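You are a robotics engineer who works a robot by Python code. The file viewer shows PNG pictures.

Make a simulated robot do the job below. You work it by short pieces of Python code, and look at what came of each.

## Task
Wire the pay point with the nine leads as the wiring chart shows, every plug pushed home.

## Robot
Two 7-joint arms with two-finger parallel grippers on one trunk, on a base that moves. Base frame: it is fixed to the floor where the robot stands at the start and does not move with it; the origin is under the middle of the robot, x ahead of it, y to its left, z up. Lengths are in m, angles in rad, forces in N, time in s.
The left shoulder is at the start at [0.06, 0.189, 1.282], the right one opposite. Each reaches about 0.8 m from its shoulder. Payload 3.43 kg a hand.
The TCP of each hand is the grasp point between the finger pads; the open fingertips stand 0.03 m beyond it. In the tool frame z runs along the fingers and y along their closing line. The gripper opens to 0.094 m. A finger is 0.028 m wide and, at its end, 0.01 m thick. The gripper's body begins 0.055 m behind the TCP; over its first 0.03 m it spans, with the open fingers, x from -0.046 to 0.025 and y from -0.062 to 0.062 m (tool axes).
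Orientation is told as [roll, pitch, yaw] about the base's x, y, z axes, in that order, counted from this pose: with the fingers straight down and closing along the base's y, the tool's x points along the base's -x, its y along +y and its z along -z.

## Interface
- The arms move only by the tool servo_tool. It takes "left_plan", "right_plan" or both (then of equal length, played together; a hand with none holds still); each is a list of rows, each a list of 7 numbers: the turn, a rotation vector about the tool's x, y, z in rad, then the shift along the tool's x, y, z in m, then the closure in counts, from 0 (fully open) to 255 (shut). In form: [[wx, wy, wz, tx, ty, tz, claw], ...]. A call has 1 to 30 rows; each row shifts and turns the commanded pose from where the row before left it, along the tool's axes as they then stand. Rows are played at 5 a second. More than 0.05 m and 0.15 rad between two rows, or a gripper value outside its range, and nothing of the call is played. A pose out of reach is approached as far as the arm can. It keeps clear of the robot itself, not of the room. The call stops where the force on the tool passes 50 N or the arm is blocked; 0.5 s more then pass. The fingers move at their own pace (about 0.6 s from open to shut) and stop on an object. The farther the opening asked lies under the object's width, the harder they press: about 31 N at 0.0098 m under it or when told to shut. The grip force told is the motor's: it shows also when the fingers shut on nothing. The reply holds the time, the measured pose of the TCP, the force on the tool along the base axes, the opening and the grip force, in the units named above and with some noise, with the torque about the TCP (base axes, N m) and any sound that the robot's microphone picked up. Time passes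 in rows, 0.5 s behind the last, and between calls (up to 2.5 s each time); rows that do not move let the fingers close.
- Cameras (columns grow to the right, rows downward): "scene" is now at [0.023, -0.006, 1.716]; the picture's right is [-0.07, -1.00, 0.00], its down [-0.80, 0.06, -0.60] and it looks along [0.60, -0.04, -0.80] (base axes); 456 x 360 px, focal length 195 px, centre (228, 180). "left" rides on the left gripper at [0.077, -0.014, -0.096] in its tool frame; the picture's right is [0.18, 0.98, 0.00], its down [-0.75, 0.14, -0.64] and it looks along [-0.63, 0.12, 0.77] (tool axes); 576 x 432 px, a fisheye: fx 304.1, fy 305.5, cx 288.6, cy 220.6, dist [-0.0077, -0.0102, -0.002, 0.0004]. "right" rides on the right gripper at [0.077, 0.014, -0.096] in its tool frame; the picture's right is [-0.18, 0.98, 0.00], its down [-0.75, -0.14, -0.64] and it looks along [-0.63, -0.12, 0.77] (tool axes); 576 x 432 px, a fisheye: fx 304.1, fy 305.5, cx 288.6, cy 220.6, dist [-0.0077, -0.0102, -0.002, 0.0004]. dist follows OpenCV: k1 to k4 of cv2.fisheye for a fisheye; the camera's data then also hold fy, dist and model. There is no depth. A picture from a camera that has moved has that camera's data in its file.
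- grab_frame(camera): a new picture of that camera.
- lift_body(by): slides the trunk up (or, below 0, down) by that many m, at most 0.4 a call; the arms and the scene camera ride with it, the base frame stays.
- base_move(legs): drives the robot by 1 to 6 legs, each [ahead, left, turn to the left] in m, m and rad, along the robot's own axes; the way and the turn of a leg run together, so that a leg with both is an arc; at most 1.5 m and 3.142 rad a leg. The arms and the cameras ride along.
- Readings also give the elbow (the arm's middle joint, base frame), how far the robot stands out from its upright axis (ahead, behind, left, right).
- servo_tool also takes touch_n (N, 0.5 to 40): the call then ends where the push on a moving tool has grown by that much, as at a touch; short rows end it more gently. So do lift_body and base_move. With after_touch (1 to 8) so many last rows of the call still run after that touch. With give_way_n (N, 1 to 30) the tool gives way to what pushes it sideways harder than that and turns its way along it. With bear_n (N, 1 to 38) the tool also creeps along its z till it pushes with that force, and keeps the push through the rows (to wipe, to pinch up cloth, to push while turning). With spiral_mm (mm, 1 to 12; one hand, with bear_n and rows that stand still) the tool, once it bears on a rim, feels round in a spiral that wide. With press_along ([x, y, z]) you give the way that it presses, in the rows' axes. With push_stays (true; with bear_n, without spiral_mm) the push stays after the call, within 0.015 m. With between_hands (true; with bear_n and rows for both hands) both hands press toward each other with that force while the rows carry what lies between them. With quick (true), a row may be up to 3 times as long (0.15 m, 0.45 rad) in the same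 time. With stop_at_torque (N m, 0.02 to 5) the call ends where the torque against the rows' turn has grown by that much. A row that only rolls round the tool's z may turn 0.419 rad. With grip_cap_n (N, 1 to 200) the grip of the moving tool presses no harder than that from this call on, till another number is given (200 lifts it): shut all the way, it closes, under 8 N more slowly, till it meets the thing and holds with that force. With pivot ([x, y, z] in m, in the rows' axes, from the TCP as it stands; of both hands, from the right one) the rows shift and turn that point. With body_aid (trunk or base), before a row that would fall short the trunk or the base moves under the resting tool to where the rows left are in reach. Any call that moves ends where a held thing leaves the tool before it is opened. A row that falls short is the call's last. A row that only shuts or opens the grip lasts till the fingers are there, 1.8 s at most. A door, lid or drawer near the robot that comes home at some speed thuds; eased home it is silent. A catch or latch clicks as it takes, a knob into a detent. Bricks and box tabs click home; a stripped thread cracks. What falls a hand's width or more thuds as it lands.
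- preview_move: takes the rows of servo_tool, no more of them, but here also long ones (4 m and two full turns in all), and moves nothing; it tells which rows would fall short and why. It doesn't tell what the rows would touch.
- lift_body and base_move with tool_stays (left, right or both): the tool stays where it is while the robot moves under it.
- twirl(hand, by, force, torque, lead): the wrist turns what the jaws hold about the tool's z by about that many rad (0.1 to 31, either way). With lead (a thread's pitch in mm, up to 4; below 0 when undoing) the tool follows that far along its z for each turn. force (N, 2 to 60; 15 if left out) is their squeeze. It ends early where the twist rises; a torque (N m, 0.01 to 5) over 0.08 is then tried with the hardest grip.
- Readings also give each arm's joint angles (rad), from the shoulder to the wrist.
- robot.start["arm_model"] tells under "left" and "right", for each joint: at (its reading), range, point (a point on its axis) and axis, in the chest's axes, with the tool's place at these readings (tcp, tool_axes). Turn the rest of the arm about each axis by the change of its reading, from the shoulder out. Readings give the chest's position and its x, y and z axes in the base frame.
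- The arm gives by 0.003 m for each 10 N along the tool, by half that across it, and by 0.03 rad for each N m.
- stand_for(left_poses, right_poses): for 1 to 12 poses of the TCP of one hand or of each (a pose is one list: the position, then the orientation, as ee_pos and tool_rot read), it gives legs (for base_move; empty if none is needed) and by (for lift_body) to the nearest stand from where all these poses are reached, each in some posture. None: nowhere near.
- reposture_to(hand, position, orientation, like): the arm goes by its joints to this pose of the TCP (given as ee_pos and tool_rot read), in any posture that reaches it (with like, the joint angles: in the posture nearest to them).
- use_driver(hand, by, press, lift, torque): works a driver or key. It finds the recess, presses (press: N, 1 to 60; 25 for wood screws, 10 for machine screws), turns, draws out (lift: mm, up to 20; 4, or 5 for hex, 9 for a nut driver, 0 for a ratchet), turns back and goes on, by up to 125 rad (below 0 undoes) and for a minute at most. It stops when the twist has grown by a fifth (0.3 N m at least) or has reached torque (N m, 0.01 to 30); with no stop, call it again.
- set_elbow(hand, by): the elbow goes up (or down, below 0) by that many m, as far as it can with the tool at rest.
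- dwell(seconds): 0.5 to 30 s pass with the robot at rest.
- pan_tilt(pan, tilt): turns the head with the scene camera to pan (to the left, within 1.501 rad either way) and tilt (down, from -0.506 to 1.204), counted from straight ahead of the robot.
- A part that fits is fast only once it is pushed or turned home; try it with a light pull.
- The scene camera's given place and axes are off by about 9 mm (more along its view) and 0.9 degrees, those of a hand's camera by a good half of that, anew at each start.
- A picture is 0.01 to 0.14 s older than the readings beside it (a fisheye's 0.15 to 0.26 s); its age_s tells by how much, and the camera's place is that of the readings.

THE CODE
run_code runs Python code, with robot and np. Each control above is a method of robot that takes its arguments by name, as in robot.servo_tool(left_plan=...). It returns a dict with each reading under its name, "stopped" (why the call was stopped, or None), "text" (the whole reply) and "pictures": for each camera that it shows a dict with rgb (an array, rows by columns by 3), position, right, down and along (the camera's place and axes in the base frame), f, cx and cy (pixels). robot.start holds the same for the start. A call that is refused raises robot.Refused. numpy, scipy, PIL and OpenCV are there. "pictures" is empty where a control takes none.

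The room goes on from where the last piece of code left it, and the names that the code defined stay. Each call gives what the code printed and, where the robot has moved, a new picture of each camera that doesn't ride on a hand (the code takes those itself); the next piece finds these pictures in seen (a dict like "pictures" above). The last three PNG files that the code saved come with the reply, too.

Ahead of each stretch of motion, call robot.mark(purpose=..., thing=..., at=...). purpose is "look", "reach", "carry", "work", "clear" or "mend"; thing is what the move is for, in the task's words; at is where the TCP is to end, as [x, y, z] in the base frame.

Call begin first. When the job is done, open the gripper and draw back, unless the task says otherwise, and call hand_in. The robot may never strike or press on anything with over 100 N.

Request:
begin()

```text
The code runs in /workdir/runs/start0.
clock: 0.0
left_ee_pos: [0.3343, 0.4181, 1.1472]
left_tool_rot: [0.001, 0.003, 0.0]
left_ft_force: [0.0, 0.1, -0.4]
left_moment: [0.0, -0.01, 0.02]
left_finger_gap: 0.094
left_grasp_force: 0.0
left_joint angles: [0.702, 0.363, 0.178, 1.96, 0.0, 0.641, -0.702]
left_elbow: [0.1875, 0.2981, 1.5497]
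right_ee_pos: [0.31, -0.4448, 1.1711]
right_tool_rot: [-0.001, 0.002, 0.001]
right_ft_force: [0.5, 0.7, -0.8]
right_moment: [-0.01, 0.03, 0.01]
right_finger_gap: 0.094
right_grasp_force: 0.0
right_joint angles: [0.798, 0.29, 0.215, 1.915, 0.0, 0.724, -0.798]
right_elbow: [0.1669, -0.3004, 1.5551]
trunk travel left (down, up): [-0.854, 0.136]
robot x, y, heading: [-0.0003, 0.0023, -0.0]
stands out: [0.389, 0.23, 0.482, 0.507]
chest position: [0.0009, 0.0003, 1.2815]
chest axes: [[1.0, 0.0, -0.001], [0.0, 1.0, 0.0], [0.001, 0.0, 1.0]]
head pan, tilt: [-0.073, 0.93]
at 0 s; pictures: scene
```

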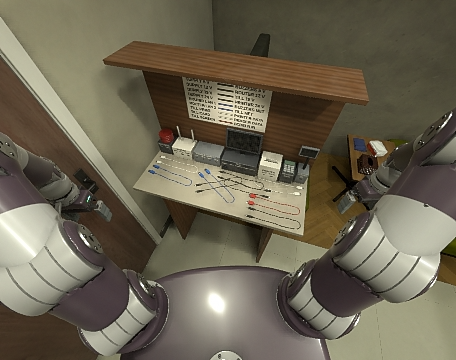

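```python
import numpy as np, cv2, json
from PIL import Image
print(robot.start.keys())
print(robot.start['arm_model'])
def save(rgb,name,scale=1,crop=None):
    im=np.asarray(rgb)
    if crop: im=im[crop[1]:crop[3],crop[0]:crop[2]]
    im=cv2.resize(im,None,fx=scale,fy=scale,interpolation=cv2.INTER_CUBIC)
    Image.fromarray(im).save(name)
r=robot.grab_frame(camera='scene')
print(r.keys())
p=r['pictures']['scene']; print({k:v for k,v in p.items() if k!='rgb'})
save(p['rgb'],'s.png',6,(120,50,330,250))
for c in ['left','right']:
    r=robot.grab_frame(camera=c)
    q=r['pictures'][c]; print({k:v for k,v in q.items() if k!='rgb'})
    save(q['rgb'],c+'.png',2)
```

```text
dict_keys(['stopped', 'text', 'clock', 'left_ee_pos', 'left_tool_rot', 'left_ft_force', 'left_moment', 'left_finger_gap', 'left_grasp_force', 'left_joint angles', 'left_elbow', 'right_ee_pos', 'right_tool_rot', 'right_ft_force', 'right_moment', 'right_finger_gap', 'right_grasp_force', 'right_joint angles', 'right_elbow', 'trunk travel left (down, up)', 'robot x, y, heading', 'stands out', 'chest position', 'chest axes', 'head pan, tilt', 'pictures', 'arm_model'])
{'left': {'at': [0.70215, 0.36285, 0.17872, 1.95983, -0.00035, 0.64001, -0.7018], 'range': [[-2.25147, 2.25147], [-0.31416, 2.70526], [-0.45379, 1.65806], [0.03491, 2.56563], [-2.86234, 2.86234], [-2.00713, 0.95993], [-3.00197, 3.00197]], 'point': [[0.0588, 0.1889, -0.0995], [0.0587, 0.1889, 0.0005], [0.1016, 0.2253, 0.1489], [0.1867, 0.2973, 0.2672], [0.2474, 0.3487, 0.2185], [0.3314, 0.4196, 0.0711], [0.3315, 0.4196, 0.0011]], 'axis': [[-0.001, 0.0, 1.0], [-0.6458, 0.7635, -0.0007], [-0.6458, 0.7635, -0.0007], [-0.6458, 0.7635, -0.0007], [-0.4568, -0.3857, 0.8016], [-0.6456, 0.7637, -0.0005], [-0.0009, -0.0002, 1.0]], 'slides': [False, False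, False, False, False, False, False], 'tcp': [0.3316, 0.4197, -0.1339], 'tool_axes': [[-1.0, 0.0, -0.0009], [0.0, 1.0, 0.0002], [0.0009, 0.0002, -1.0]]}, 'right': {'at': [0.79796, 0.28903, 0.2145, 1.91445, 0.0, 0.72361, -0.79814], 'range': [[-2.25147, 2.25147], [-0.31416, 2.70526], [-0.45379, 1.65806], [0.03491, 2.56563], [-2.86234, 2.86234], [-2.00713, 0.95993], [-3.00197, 3.00197]], 'point': [[0.0588, -0.1888, -0.0995], [0.0587, -0.1888, 0.0005], [0.0902, -0.2212, 0.1527], [0.1647, -0.2977, 0.2751], [0.2229, -0.3574, 0.2333], [0.3081, -0.4446, 0.0955], [0.3081, -0.4446, 0.0255]], 'axis': [[0.001, 0.0, -1.0], [0.716, 0.6981, 0.0007], [0.716, 0.6981, 0.0007], [0.716, 0.6981, 0.0007], [0.463, -0.4741, -0.7489], [0.7159, 0.6982, 0.0006], [0.001, -0.0001, -1.0]], 'slides': [False, False, False, False, False, False, False], 'tcp': [0.3083, -0.4446, -0.1095], 'tool_axes': [[-1.0, -0.0001, -0.001], [-0.0001, 1.0, -0.0001], [0.001, -0.0001, -1.0]]}}
dict_keys(['stopped', 'text', 'taken', 'pictures'])
{'position': array([ 0.023, -0.006,  1.716]), 'right': array([-0.0729, -0.9973,  0.    ]), 'down': array([-0.7998,  0.0585, -0.5974]), 'along': array([ 0.5958, -0.0436, -0.8019]), 'f': 195.0, 'cx': 228.0, 'cy': 180.0, 'age_s': 0.032}
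{'position': array([0.2584, 0.405 , 1.243 ]), 'right': array([-0.1834,  0.983 ,  0.0013]), 'down': array([0.7553, 0.14  , 0.6402]), 'along': array([ 0.6292,  0.1185, -0.7681]), 'f': 304.1, 'cx': 288.6, 'cy': 220.6, 'fy': 305.5, 'dist': array([-0.0077, -0.0102, -0.002 ,  0.0004]), 'model': 'fisheye', 'age_s': 0.191}
{'position': array([ 0.2329, -0.4304,  1.2673]), 'right': array([ 0.184 ,  0.9829, -0.0023]), 'down': array([ 0.754 , -0.1397,  0.6419]), 'along': array([ 0.6307, -0.1199, -0.7667]), 'f': 304.1, 'cx': 288.6, 'cy': 220.6, 'fy': 305.5, 'dist': array([-0.0077, -0.0102, -0.002 ,  0.0004]), 'model': 'fisheye', 'age_s': 0.218}
at 0 s; pictures: s.png, left.png, right.png
```

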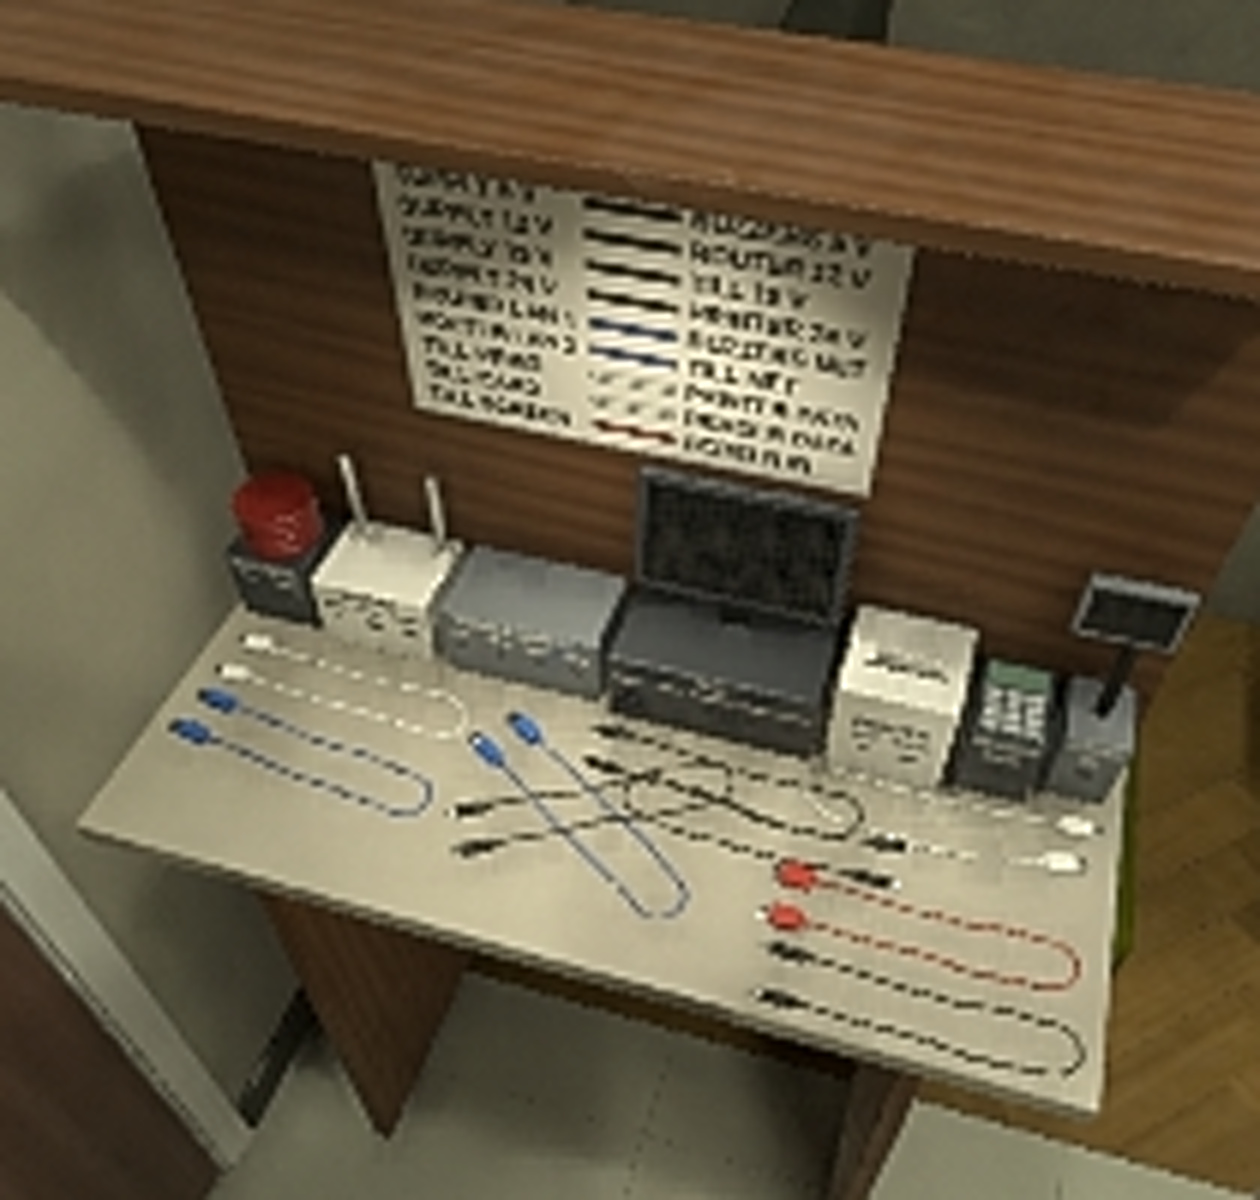

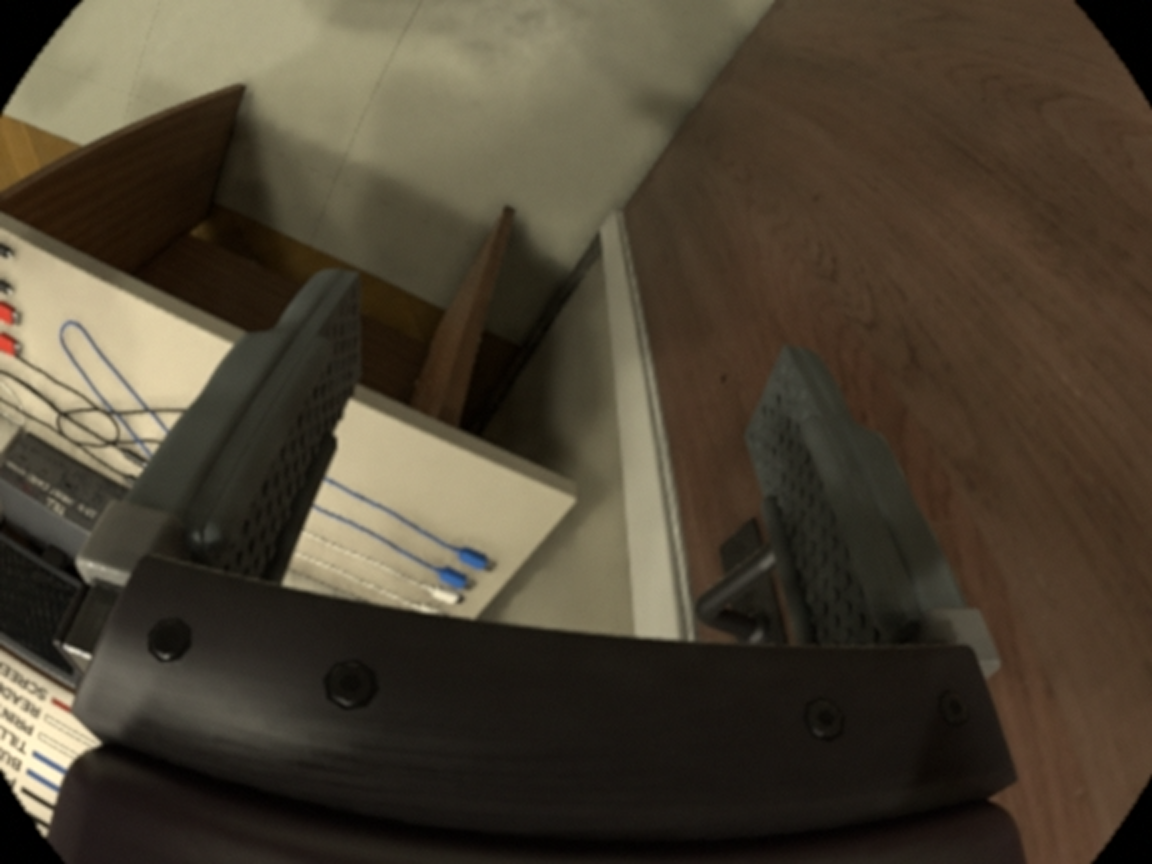

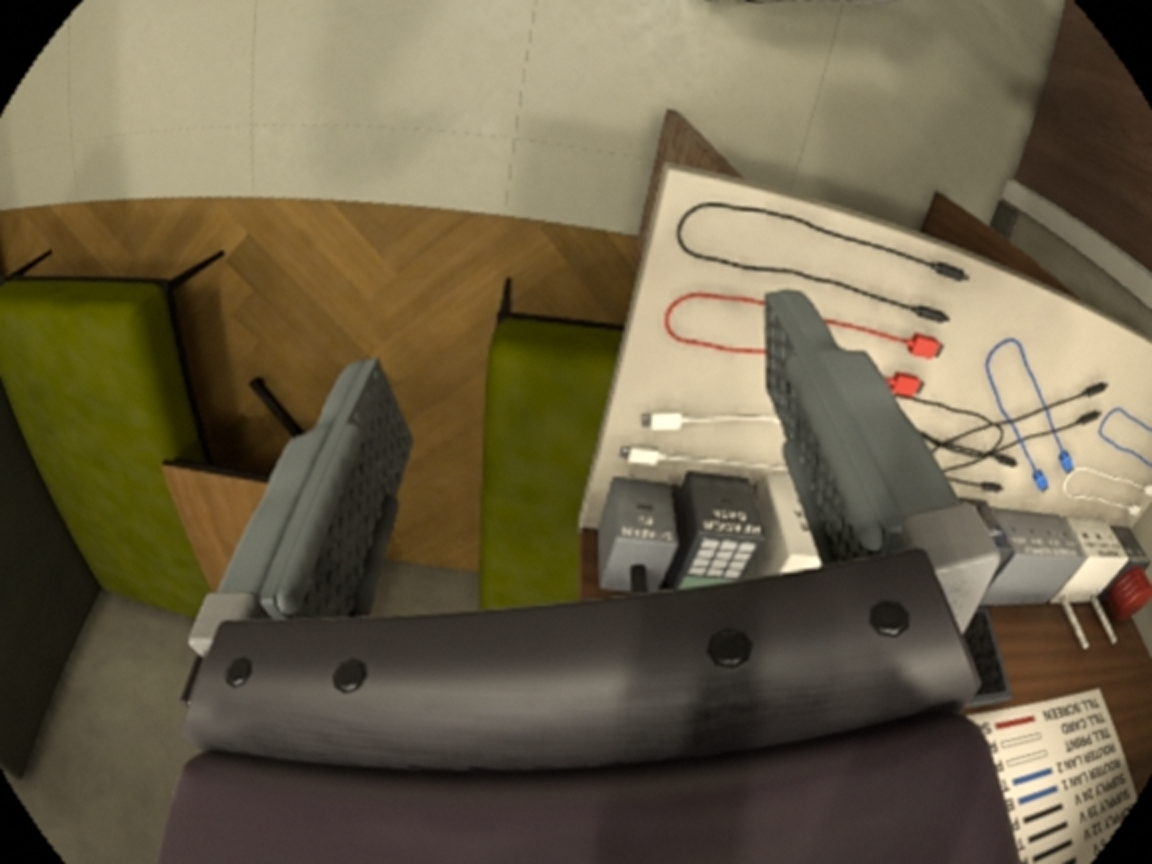

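```python
from scipy.spatial.transform import Rotation as Rot
np.set_printoptions(precision=4,suppress=True,linewidth=160)
def grab(c): return robot.grab_frame(camera=c)['pictures'][c]
P0={c:grab(c) for c in ['scene','left','right']}
def ray(p,u,v):
    if p.get('model')=='fisheye':
        x=(u-p['cx'])/p['f']; y=(v-p['cy'])/p['fy']
        td=np.hypot(x,y); th=td; k=p['dist']
        for _ in range(20):
            th=td/(1+k[0]*th**2+k[1]*th**4+k[2]*th**6+k[3]*th**8)
        s=np.sin(th)/max(td,1e-9)
        d=np.array([x*s,y*s,np.cos(th)])
    else:
        d=np.array([(u-p['cx'])/p['f'],(v-p['cy'])/p['f'],1.0])
    w=d[0]*np.array(p['right'])+d[1]*np.array(p['down'])+d[2]*np.array(p['along'])
    return np.array(p['position']),w/np.linalg.norm(w)
def proj(p,X):
    X=np.asarray(X,float); d=X-np.array(p['position'])
    x=d@np.array(p['right']); y=d@np.array(p['down']); z=d@np.array(p['along'])
    if p.get('model')=='fisheye':
        r=np.hypot(x,y); th=np.arctan2(r,z); k=p['dist']
        td=th*(1+k[0]*th**2+k[1]*th**4+k[2]*th**6+k[3]*th**8)
        s=td/np.maximum(r,1e-9)
        return np.stack([p['cx']+p['f']*x*s,p['cy']+p['fy']*y*s],-1)
    return np.stack([p['cx']+p['f']*x/z,p['cy']+p['f']*y/z],-1)
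def tri(obs):
    A=np.zeros((3,3));b=np.zeros(3);rs=[]
    for p,u,v in obs:
        o,d=ray(p,u,v);M=np.eye(3)-np.outer(d,d);A+=M;b+=M@o;rs.append((o,M))
    X=np.linalg.solve(A,b)
    return X,[float(np.linalg.norm(M@(X-o))) for o,M in rs]
def onz(p,u,v,z):
    o,d=ray(p,u,v);return o+d*(z-o[2])/d[2]
S=lambda x,y:(P0['scene'],120+x/6-.5,50+y/6-.5)
L=lambda x,y:(P0['left'],x/2-.5,y/2-.5)
R_=lambda x,y:(P0['right'],x/2-.5,y/2-.5)
print('FL',tri([S(80,825),L(575,497)]))
print('FR',tri([S(1100,1108),R_(667,166)]))
print('red',tri([S(785,917),R_(925,346)]))
print('red2',tri([S(797,876),R_(905,385)]))
print('blueL',tri([S(190,733),L(472,558)]))
print('blue',tri([S(523,728),R_(1040,480)]))
print('white',tri([S(1058,862),R_(665,421)]))
print('ant',tri([S(345,458),R_(1113,641)]))
print('chartBL',tri([S(415,407),R_(1100,690)]))
print('leg',tri([S(388,1137),L(508,208)]))
```

```text
FL (array([0.6836, 0.4821, 0.8117]), [0.0011725202810240996, 0.001172520281024172])
FR (array([ 0.3495, -0.3876,  0.8149]), [0.004480904442427705, 0.0044809044424279805])
red (array([ 0.5329, -0.1609,  0.8292]), [0.00408181206391287, 0.0040818120639129415])
red2 (array([ 0.5734, -0.1776,  0.8307]), [0.004520013975180684, 0.0045200139751807545])
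blueL (array([0.7681, 0.3863, 0.8373]), [0.00037484867699446667, 0.0003748486769944583])
blue (array([0.7588, 0.0656, 0.83  ]), [0.001188556311738682, 0.001188556311738844])
white (array([ 0.5708, -0.4143,  0.8344]), [0.006494233565247938, 0.006494233565247969])
ant (array([0.9624, 0.2203, 1.0008]), [0.0013204660722547364, 0.0013204660722547013])
chartBL (array([0.9417, 0.1411, 1.0698]), [0.00028576356850323393, 0.0002857635685031075])
leg (array([0.6655, 0.336 , 0.0197]), [0.0033019491732806257, 0.0033019491732808885])
at 0 s; pictures: none, as the robot has not moved
```

```python
FL=np.array([0.6836,0.4821]);FR=np.array([0.3495,-0.3876])
lv=(FL-FR)/np.linalg.norm(FL-FR); nv=np.array([lv[1],-lv[0]]); C0=(FL+FR)/2
print(nv,lv,C0,np.arctan2(nv[1],nv[0]))
def T(X): X=np.asarray(X); return np.array([(X[:2]-C0)@nv,(X[:2]-C0)@lv,X[2]])
for a in [(620,208),(700,95),(770,3)]: print('wall',T(onz(*L(*a),0)))
print('handle',T(tri([(P0['scene'],92,187),L(705,608)])[0]),tri([(P0['scene'],92,187),L(705,608)])[1])
def onn(p,u,v,n):
    o,d=ray(p,u,v); t=(n-(o[:2]-C0)@nv)/(d[:2]@nv); return o+t*d
def onl(p,u,v,l):
    o,d=ray(p,u,v); t=(l-(o[:2]-C0)@lv)/(d[:2]@lv); return o+t*d
for nm,a in dict(bl=(245,600),br=(1135,760),till_l=(610,710),till_r=(815,755),buz=(250,610),scr=(1100,800)).items(): print(nm,T(onz(*S(*a),0.82)))
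for nm,a in dict(shFL=(104,62),shFR=(368,101),shBL=(133,41),shBR=(363,74)).items():
    print(nm,[T(onz(P0['scene'],*a,z)) for z in (1.3,1.35,1.4)])
save(P0['scene']['rgb'],'s.png',3)
```

```text
[ 0.9335 -0.3586] [0.3586 0.9335] [0.5165 0.0472] -0.36677311254133116
wall [-0.0765  0.5265  0.    ]
wall [-0.3721  0.5247  0.    ]
wall [-0.6216  0.5247  0.    ]
handle [-0.1625  0.4533  1.0452] [0.0014319703643725474, 0.0014319703643723984]
bl [0.3063 0.458  0.82  ]
br [ 0.3597 -0.4744  0.82  ]
till_l [0.2727 0.0323 0.82  ]
till_r [ 0.276  -0.1762  0.82  ]
buz [0.2943 0.4455 0.82  ]
scr [ 0.301  -0.4453  0.82  ]
shFL [array([0.3633, 0.6443, 1.3   ]), array([0.2666, 0.5396, 1.35  ]), array([0.1698, 0.4349, 1.4   ])]
shFR [array([ 0.3688, -0.5389,  1.3   ]), array([ 0.2714, -0.5013,  1.35  ]), array([ 0.174 , -0.4638,  1.4   ])]
shBL [array([0.6401, 0.6635, 1.3   ]), array([0.5101, 0.5565, 1.35  ]), array([0.3801, 0.4495, 1.4   ])]
shBR [array([ 0.5954, -0.5436,  1.3   ]), array([ 0.4708, -0.5055,  1.35  ]), array([ 0.3461, -0.4674,  1.4   ])]
at 0 s; pictures: s.png
```

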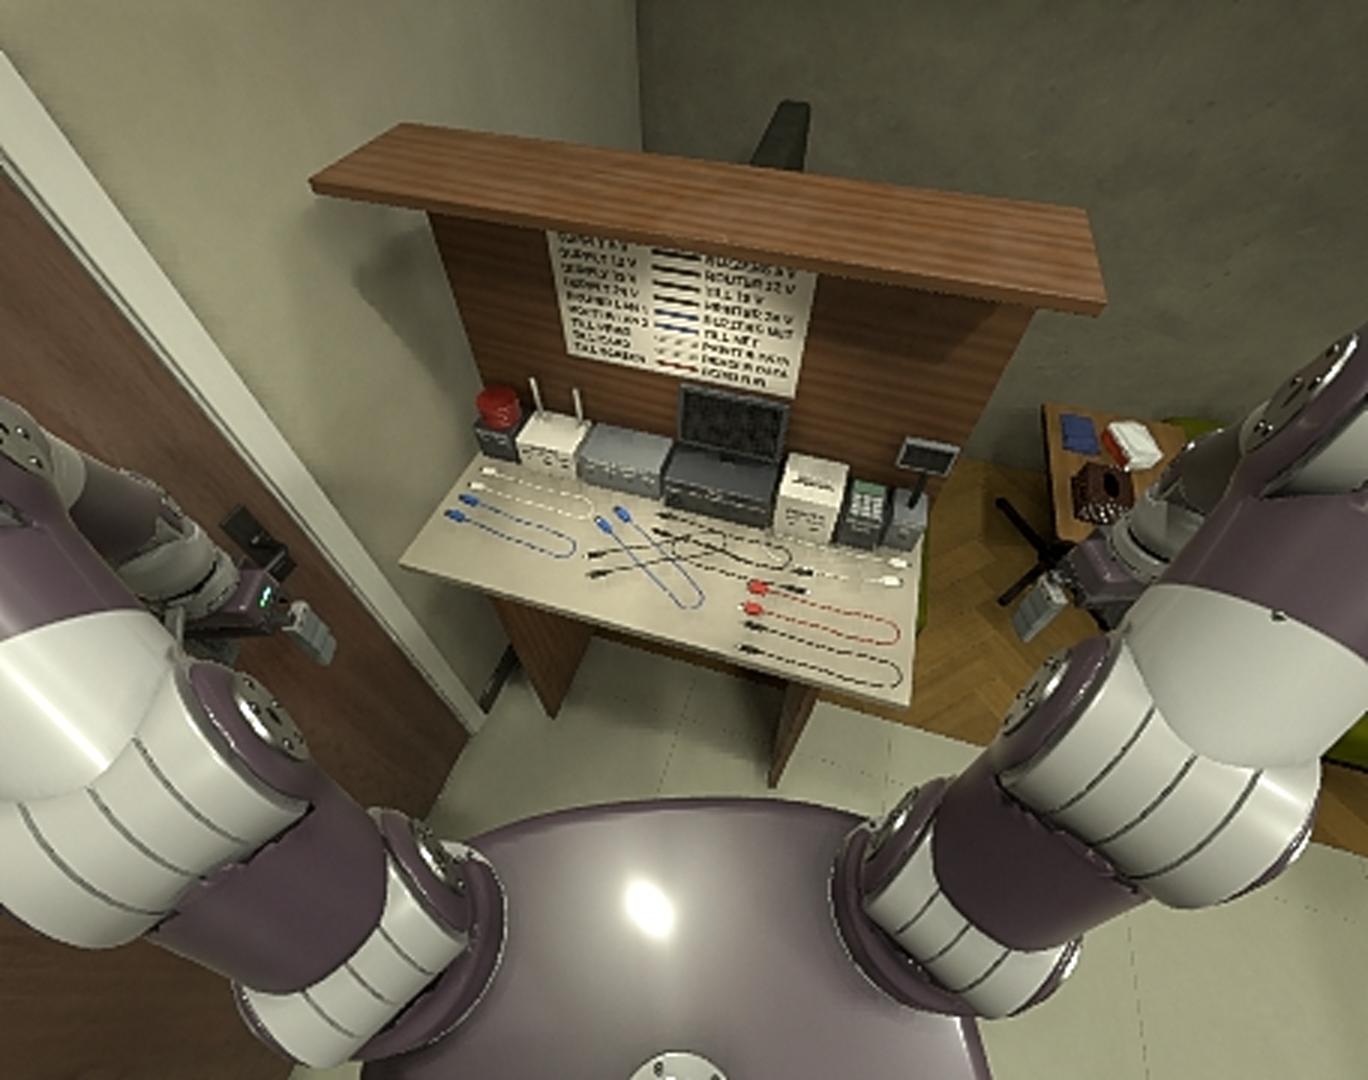

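```python
tgt=C0+nv*(-0.315)+lv*(-0.025); th=np.arctan2(nv[1],nv[0])
M=np.array([[np.sin(th)/th,-(1-np.cos(th))/th],[(1-np.cos(th))/th,np.sin(th)/th]])
ab=np.linalg.solve(M,tgt-np.array([-0.0003,0.0023])); print(tgt,ab)
robot.mark(purpose='reach',thing='pay point',at=[float(tgt[0]+0.31*nv[0]-0.445*lv[0]),float(tgt[1]+0.31*nv[1]-0.445*lv[1]),1.17])
r=robot.base_move(legs=[[float(ab[0]),float(ab[1]),float(th)]])
print(r['text'])
P1={c:grab(c) for c in ['scene','left','right']}
save(P1['scene']['rgb'],'s.png',5,(100,50,350,260))
save(np.rot90(P1['left']['rgb'],2).copy(),'left.png',2);save(np.rot90(P1['right']['rgb'],2).copy(),'right.png',2)
```

```text
[0.2135 0.1369] [0.1868 0.1723]
clock: 2.0
left_ee_pos: [0.6726, 0.4041, 1.149]
left_tool_rot: [0.001, -0.001, -0.372]
left_ft_force: [-0.5, 1.0, 1.0]
left_moment: [0.02, 0.01, -0.02]
left_finger_gap: 0.094
left_grasp_force: 0.0
left_joint angles: [0.703, 0.361, 0.178, 1.96, -0.002, 0.642, -0.702]
left_elbow: [0.4939, 0.3446, 1.5497]
right_ee_pos: [0.3367, -0.3935, 1.1715]
right_tool_rot: [0.003, 0.001, -0.373]
right_ft_force: [0.9, 0.5, -0.1]
right_moment: [0.02, -0.01, 0.01]
right_finger_gap: 0.094
right_grasp_force: 0.1
right_joint angles: [0.799, 0.286, 0.215, 1.916, 0.0, 0.724, -0.799]
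right_elbow: [0.256, -0.2041, 1.5593]
trunk travel left (down, up): [-0.854, 0.136]
robot x, y, heading: [0.208, 0.1352, -0.375]
stands out: [0.386, 0.265, 0.48, 0.509]
chest position: [0.2089, 0.1333, 1.2824]
chest axes: [[0.9318, -0.3629, 0.0012], [0.3629, 0.9318, 0.0018], [-0.0017, -0.0013, 1.0]]
head pan, tilt: [-0.073, 0.93]
at 2 s; pictures: scene, s.png, left.png, right.png
```

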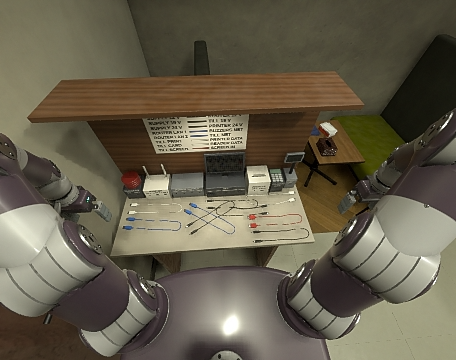

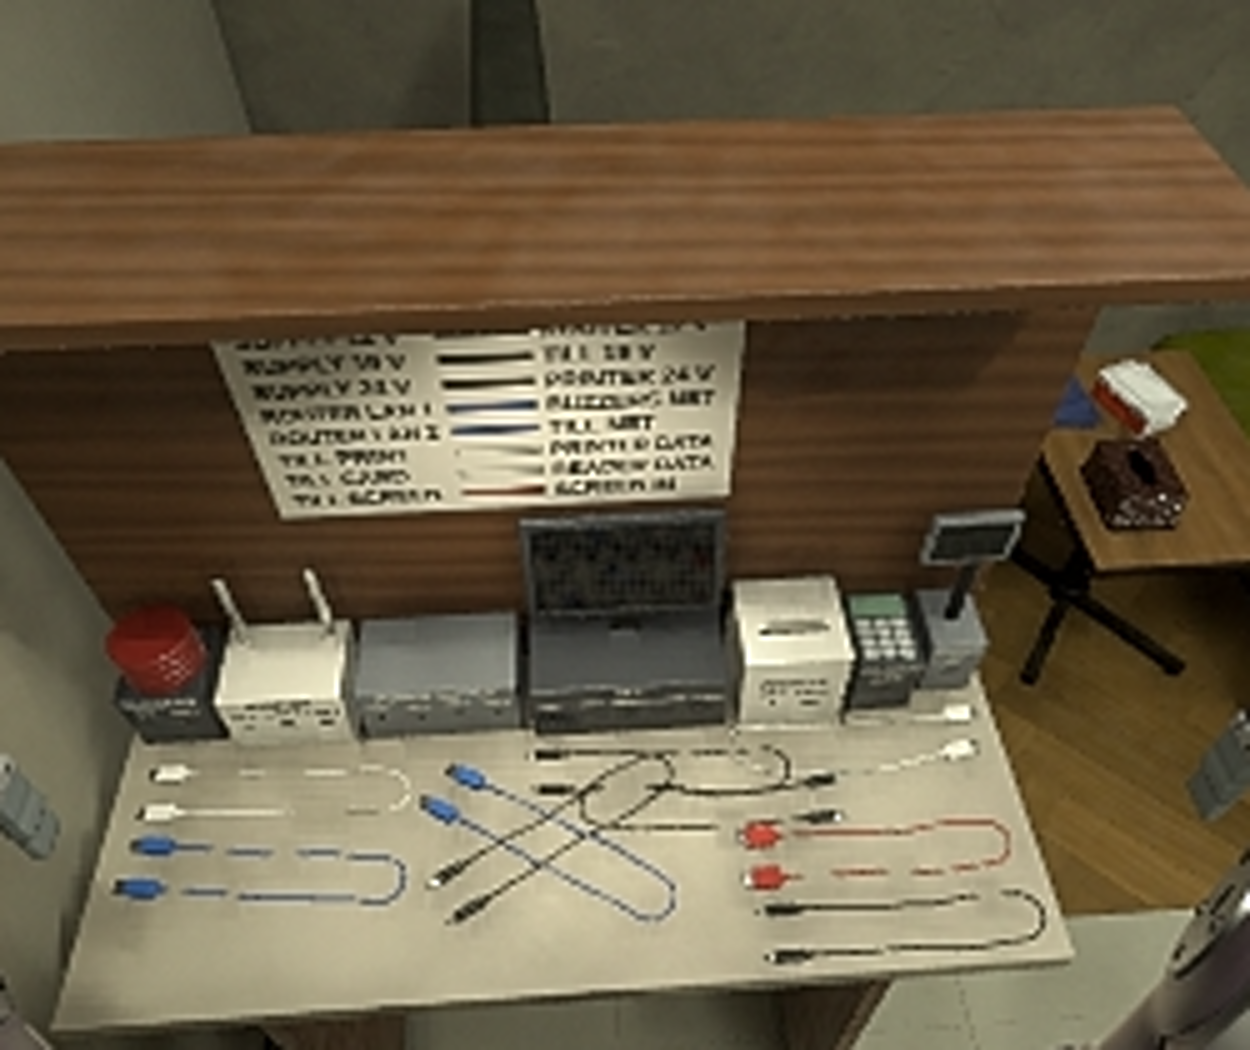

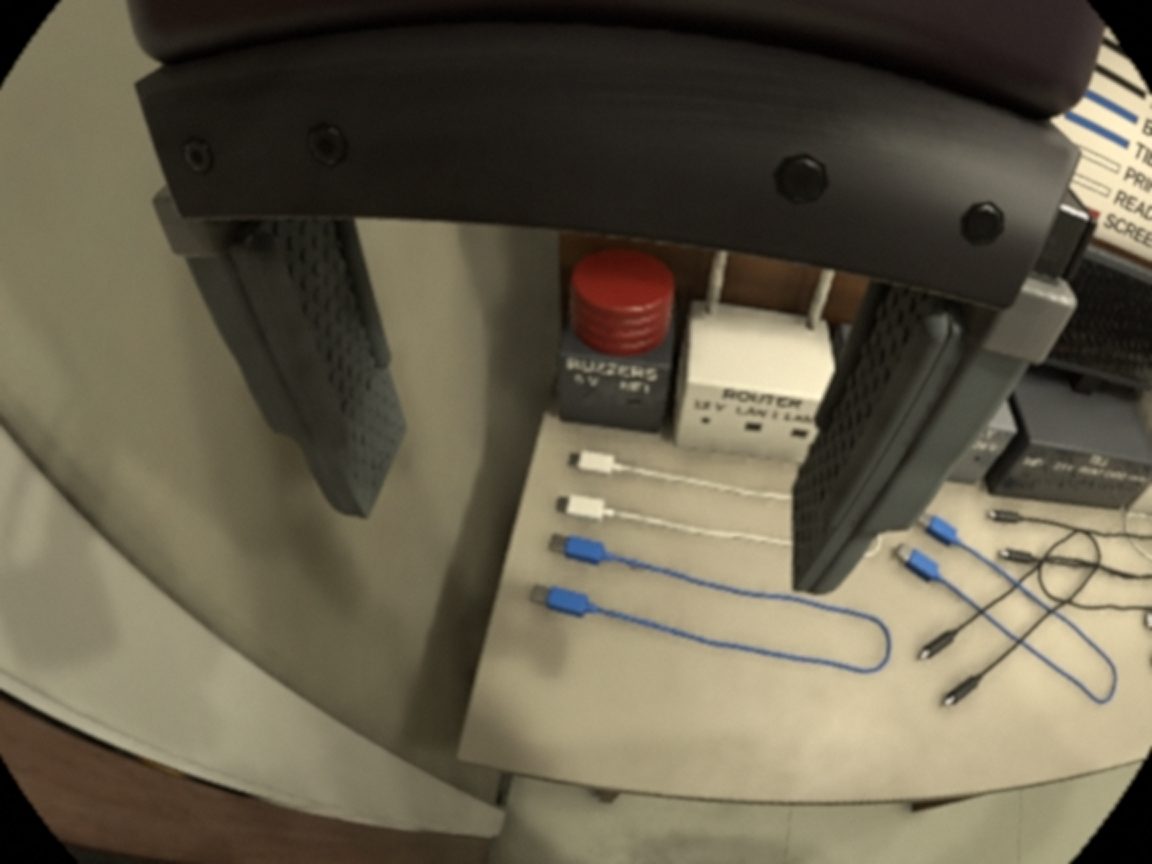

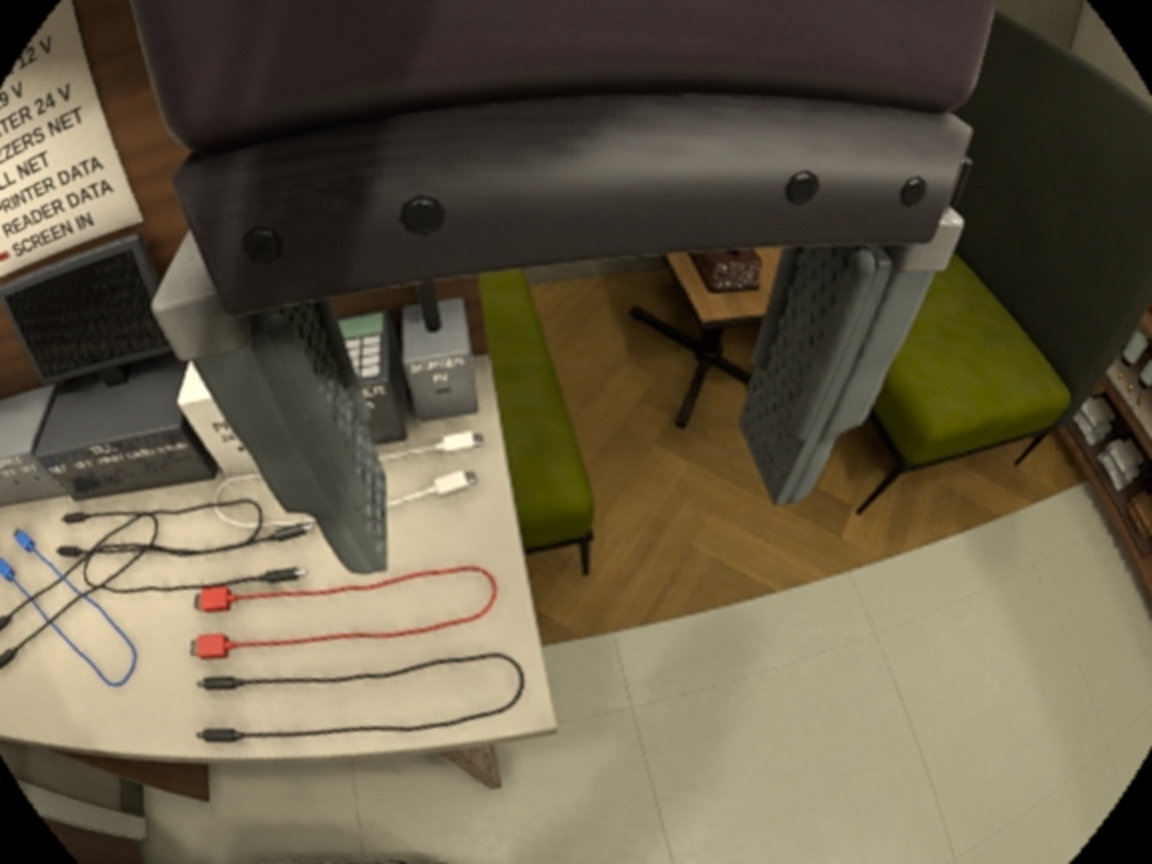

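```python
import pickle
def gavg(c,N=6):
    ps=[grab(c) for _ in range(N)]
    p=dict(ps[-1]); p['rgb']=np.clip(np.mean([q['rgb'].astype(np.float32) for q in ps],0)+.5,0,255).astype(np.uint8)
    for k in ['position','right','down','along']: p[k]=np.mean([q[k] for q in ps],0)
    p['sd']=np.std([q['position'] for q in ps],0); p['cam']=c
    return p
P1={c:gavg(c,8) for c in ['scene','left','right']}
for c in P1: print(c,P1[c]['position'],P1[c]['sd'])
print(robot.grab_frame(camera='left')['text'])
def W(n,l,z):
    n,l,z=np.broadcast_arrays(n,l,z)
    return np.stack([C0[0]+n*nv[0]+l*lv[0],C0[1]+n*nv[1]+l*lv[1],z],-1)
def sample(p,X):
    uv=proj(p,X).astype(np.float32)
    return cv2.remap(p['rgb'],uv[...,0],uv[...,1],cv2.INTER_CUBIC)
def plan(p,z,l0,l1,n0,n1,res=0.0005,grid=0.05,name=None):
    ls=np.arange(l0,l1,-res); ns=np.arange(n1,n0,-res)
    im=sample(p,W(ns[:,None],ls[None,:],z)).copy()
    if grid:
        for l in np.arange(np.ceil(l1/grid)*grid,l0,grid):
            x=int(round((l0-l)/res)); cv2.line(im,(x,0),(x,8),(255,255,0),1); cv2.putText(im,'%.2f'%l,(x-15,22),0,0.4,(255,0,255),1)
        for n in np.arange(np.ceil(n0/grid)*grid,n1,grid):
            y=int(round((n1-n)/res)); cv2.line(im,(0,y),(8,y),(255,255,0),1); cv2.putText(im,'%.2f'%n,(10,y+4),0,0.4,(255,0,255),1)
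    if name: Image.fromarray(im).save(name)
    return im
plan(P1['left'],0.825,0.5,-0.15,-0.03,0.35,name='a.png')
plan(P1['right'],0.825,0.15,-0.5,-0.03,0.35,name='b.png')
plan(P1['scene'],0.825,0.5,-0.5,-0.03,0.35,res=0.00075,name='c.png');
```

```text
scene [0.2263 0.1191 1.7161] [0. 0. 0.]
left [0.5946 0.4177 1.2461] [0. 0. 0.]
right [ 0.2699 -0.3527  1.2681] [0. 0. 0.]
taken
at 2 s; pictures: a.png, b.png, c.png
```

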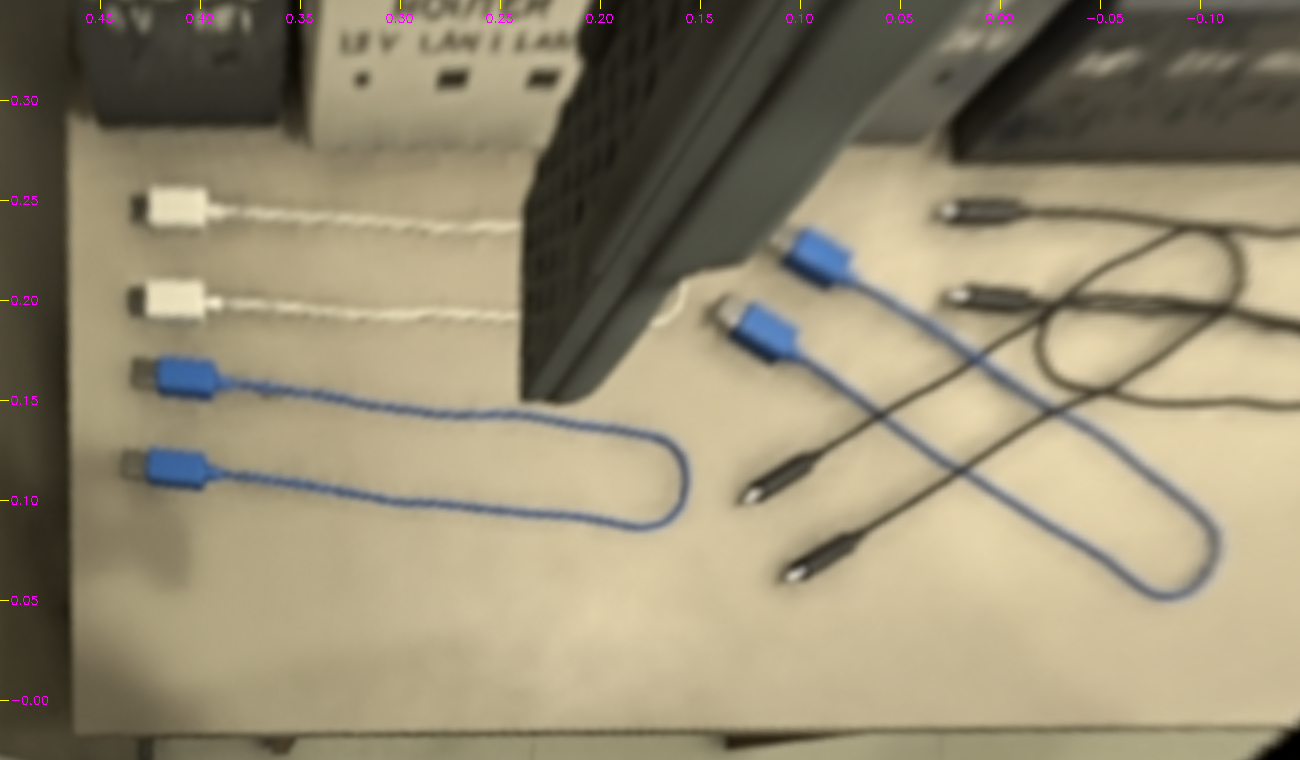

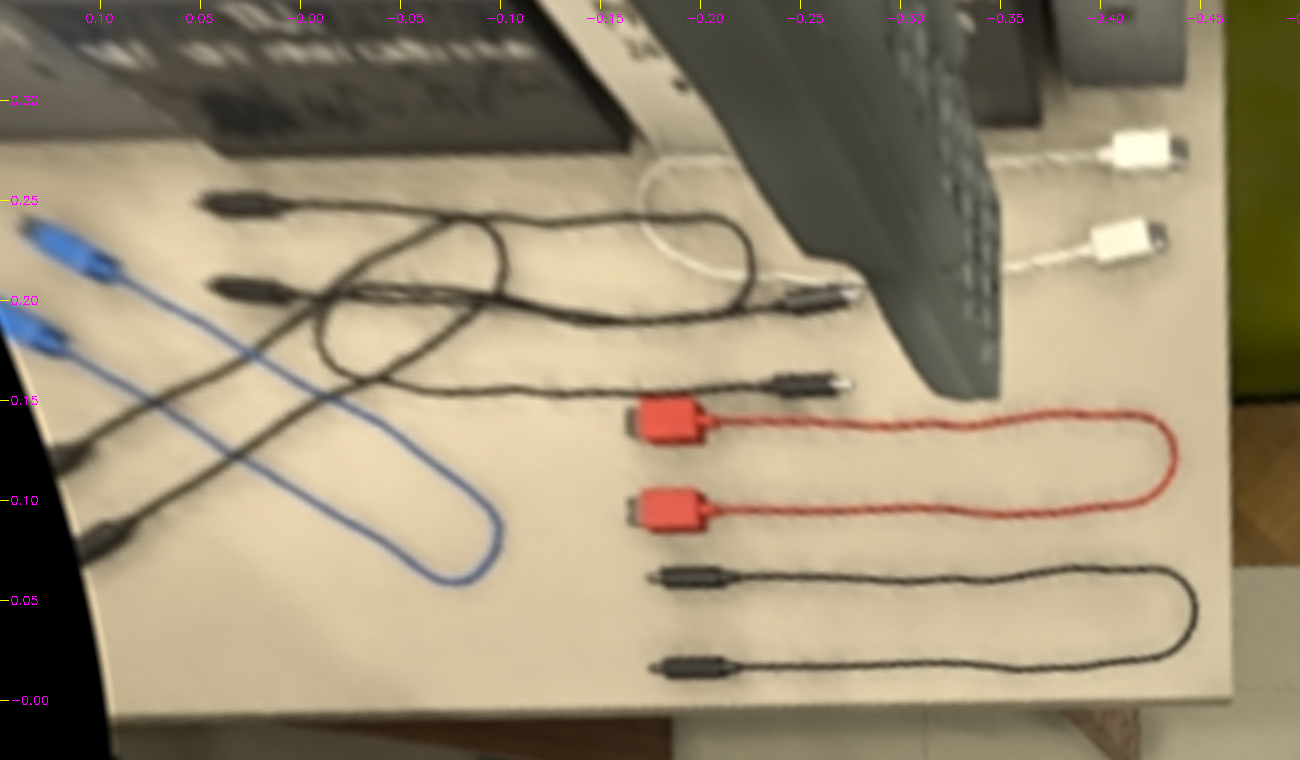

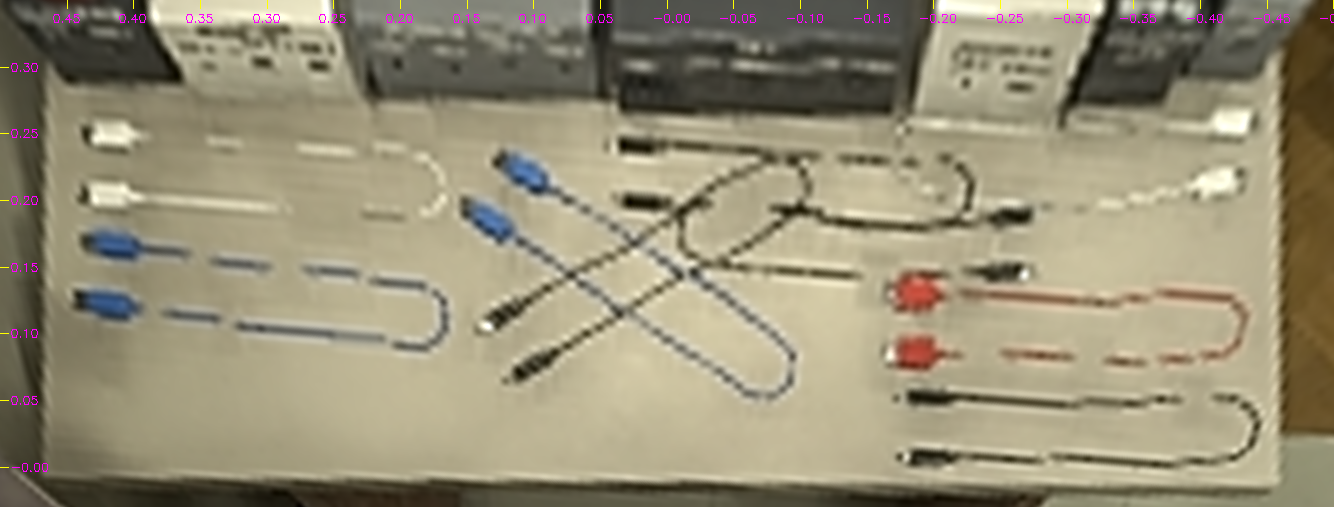

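```python
R0=np.diag([-1.,1.,-1.])
def Rrpy(rpy): return Rot.from_euler('xyz',rpy).as_matrix()@R0
def camR(p): 
    M=np.array([p['right'],p['down'],p['along']]).T
    u,s,vt=np.linalg.svd(M); return u@vt
last=r
print({k:v for k,v in last.items() if k in('left_ee_pos','left_tool_rot','left_joint angles')})
for h in ['left','right']:
    for rr,pp in ((robot.start,P0),(last,P1)):
        Rt=Rrpy(rr[h+'_tool_rot']); pt=np.array(rr[h+'_ee_pos'])
        print(h,Rt.T@(pp[h]['position']-pt),(Rt.T@camR(pp[h])).T.ravel())
print(robot.preview_move(right_plan=[[0,0,1.0,0.1,0,0,0]]))
save(np.rot90(P1['left']['rgb'],2).copy(),'a.png',5,(60,80,280,280))
save(np.rot90(P1['left']['rgb'],2).copy(),'b.png',5,(360,110,560,310))
```

```text
{'left_ee_pos': [0.6726, 0.4041, 1.149], 'left_tool_rot': [0.001, -0.001, -0.372], 'left_joint angles': [0.703, 0.361, 0.178, 1.96, -0.002, 0.642, -0.702]}
left [ 0.0762 -0.013  -0.0956] [ 0.1834  0.983   0.0002 -0.7534  0.1407 -0.6424 -0.6315  0.1177  0.7664]
left [ 0.0775 -0.0156 -0.0972] [ 0.184   0.9829 -0.0023 -0.754   0.1396 -0.6419 -0.6306  0.1198  0.7668]
right [ 0.0773  0.0144 -0.0961] [-0.185   0.9827  0.0009 -0.7525 -0.1411 -0.6433 -0.6321 -0.1197  0.7656]
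right [ 0.0772  0.0139 -0.0965] [-0.1822  0.9833  0.0014 -0.7525 -0.1385 -0.6438 -0.6328 -0.1183  0.7652]
{'stopped': None, 'text': 'every row is in reach', 'every row is in reach': '', 'pictures': {}}
at 2 s; pictures: scene, a.png, b.png
```

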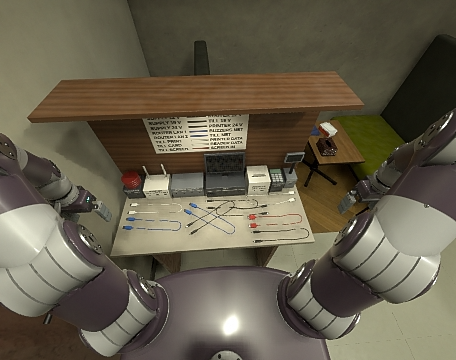

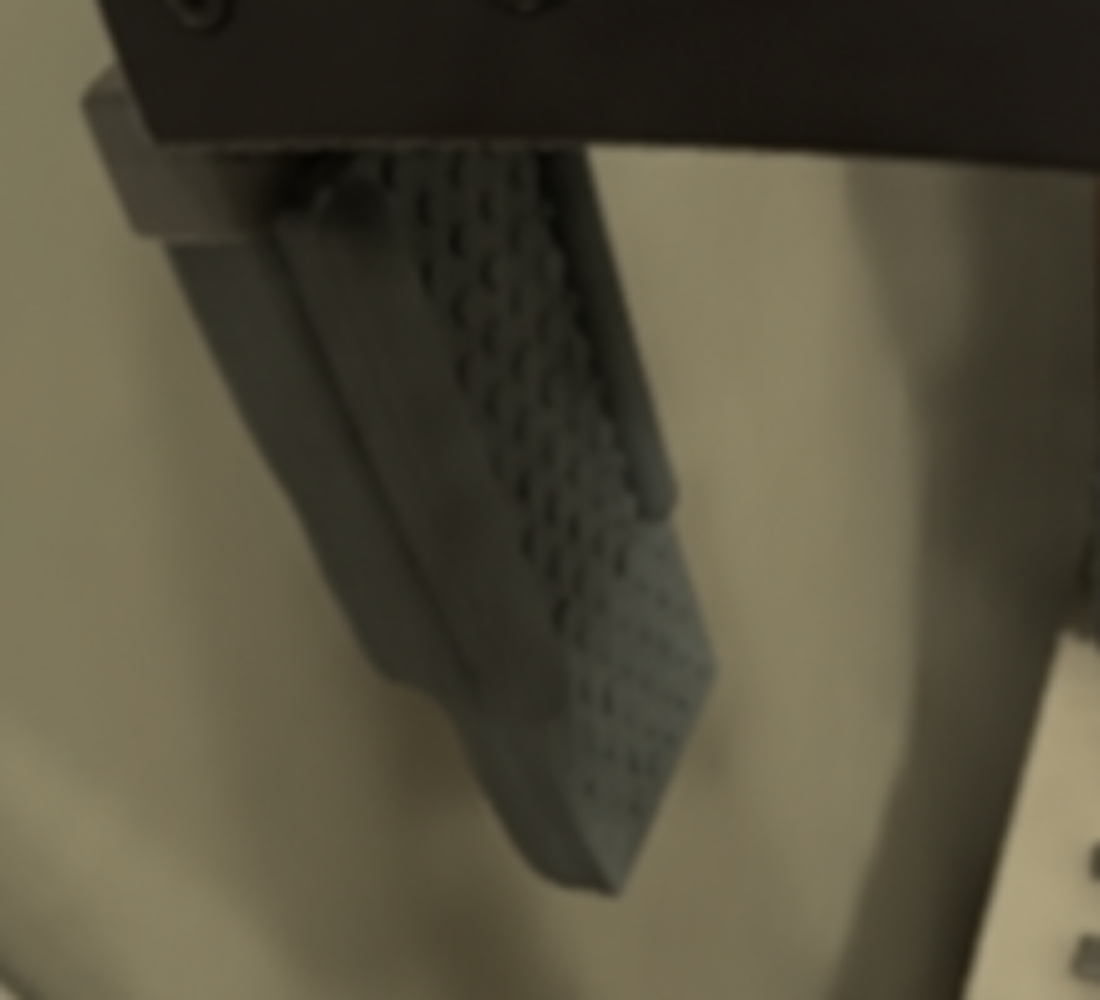

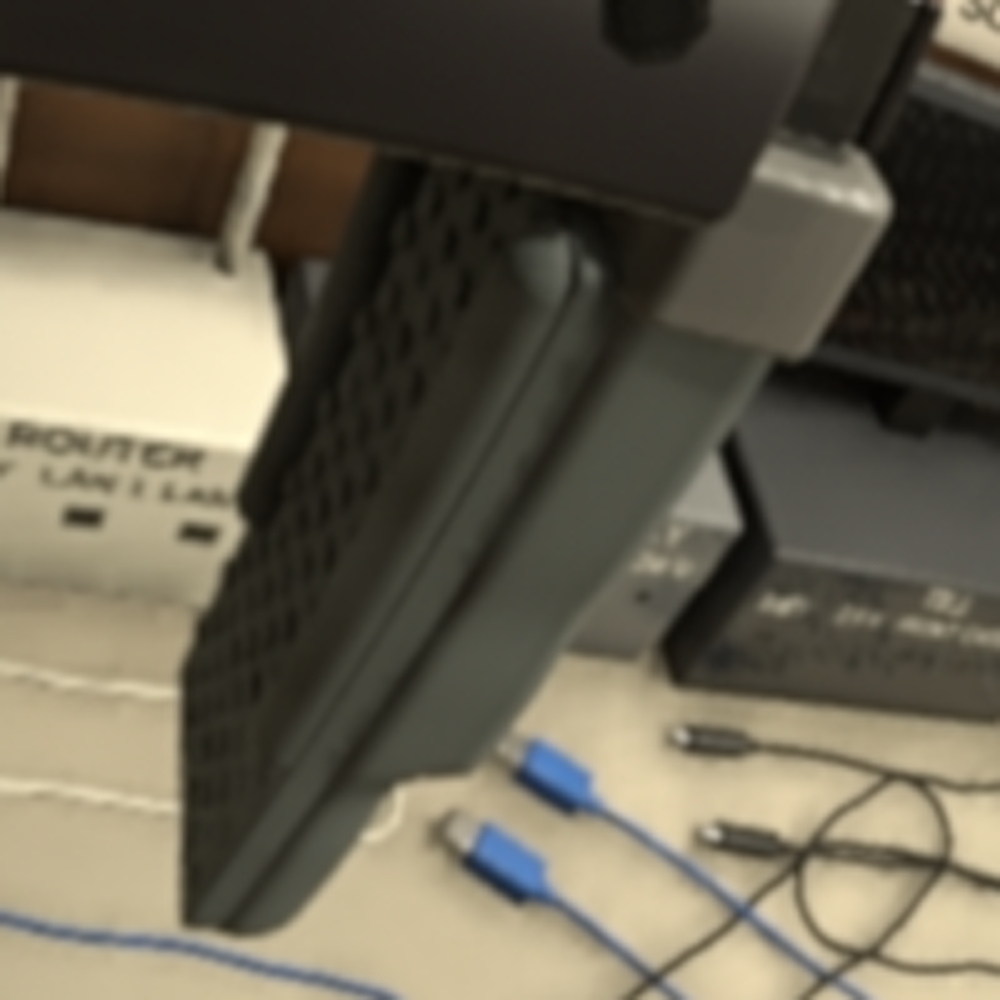

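```python
def nomcam(h):
    s=1 if h=='left' else -1
    a=np.deg2rad(10.6); t=np.deg2rad(40)
    right=np.array([s*np.sin(a),np.cos(a),0]); fw=np.array([-np.cos(a),s*np.sin(a),0]); z=np.array([0,0,1.])
    along=fw*np.sin(t)+z*np.cos(t); down=fw*np.cos(t)-z*np.sin(t)
    return np.array([right,down,along]).T,np.array([0.077,-s*0.014,-0.096])
NOM={h:nomcam(h) for h in ['left','right']}
print(NOM['left'][0].T)
def toolcam(h,p,ext=None):
    Rc,pc=ext or NOM[h]; q=dict(p); q.update(position=pc,right=Rc[:,0],down=Rc[:,1],along=Rc[:,2]); return q
def unrot(x,y): return 575-(x-.5),431-(y-.5)
q=toolcam('left',P1['left'])
for (x,y),yy in [((183.6,259),.047),((203,213.6),.047),((397,295),-.047),((396.6,243),-.047),((60+388/5,80+680/5),.06),((360+470/5,110+770/5),-.06)]:
    o,d=ray(q,*unrot(x,y)); print(o+d*(yy-o[1])/d[1])
save(np.rot90(P1['right']['rgb'],2).copy(),'a.png',5,(60,100,260,300))
save(np.rot90(P1['right']['rgb'],2).copy(),'b.png',5,(340,80,540,280))
```

```text
[[ 0.184   0.9829  0.    ]
 [-0.753   0.1409 -0.6428]
 [-0.6318  0.1182  0.766 ]]
[0.0166 0.047  0.0234]
[-0.0114  0.047   0.0231]
[ 0.0254 -0.047   0.0068]
[ 0.0015 -0.047   0.0063]
[ 0.0172  0.06   -0.0065]
[ 0.0243 -0.06   -0.0173]
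at 2 s; pictures: a.png, b.png
```

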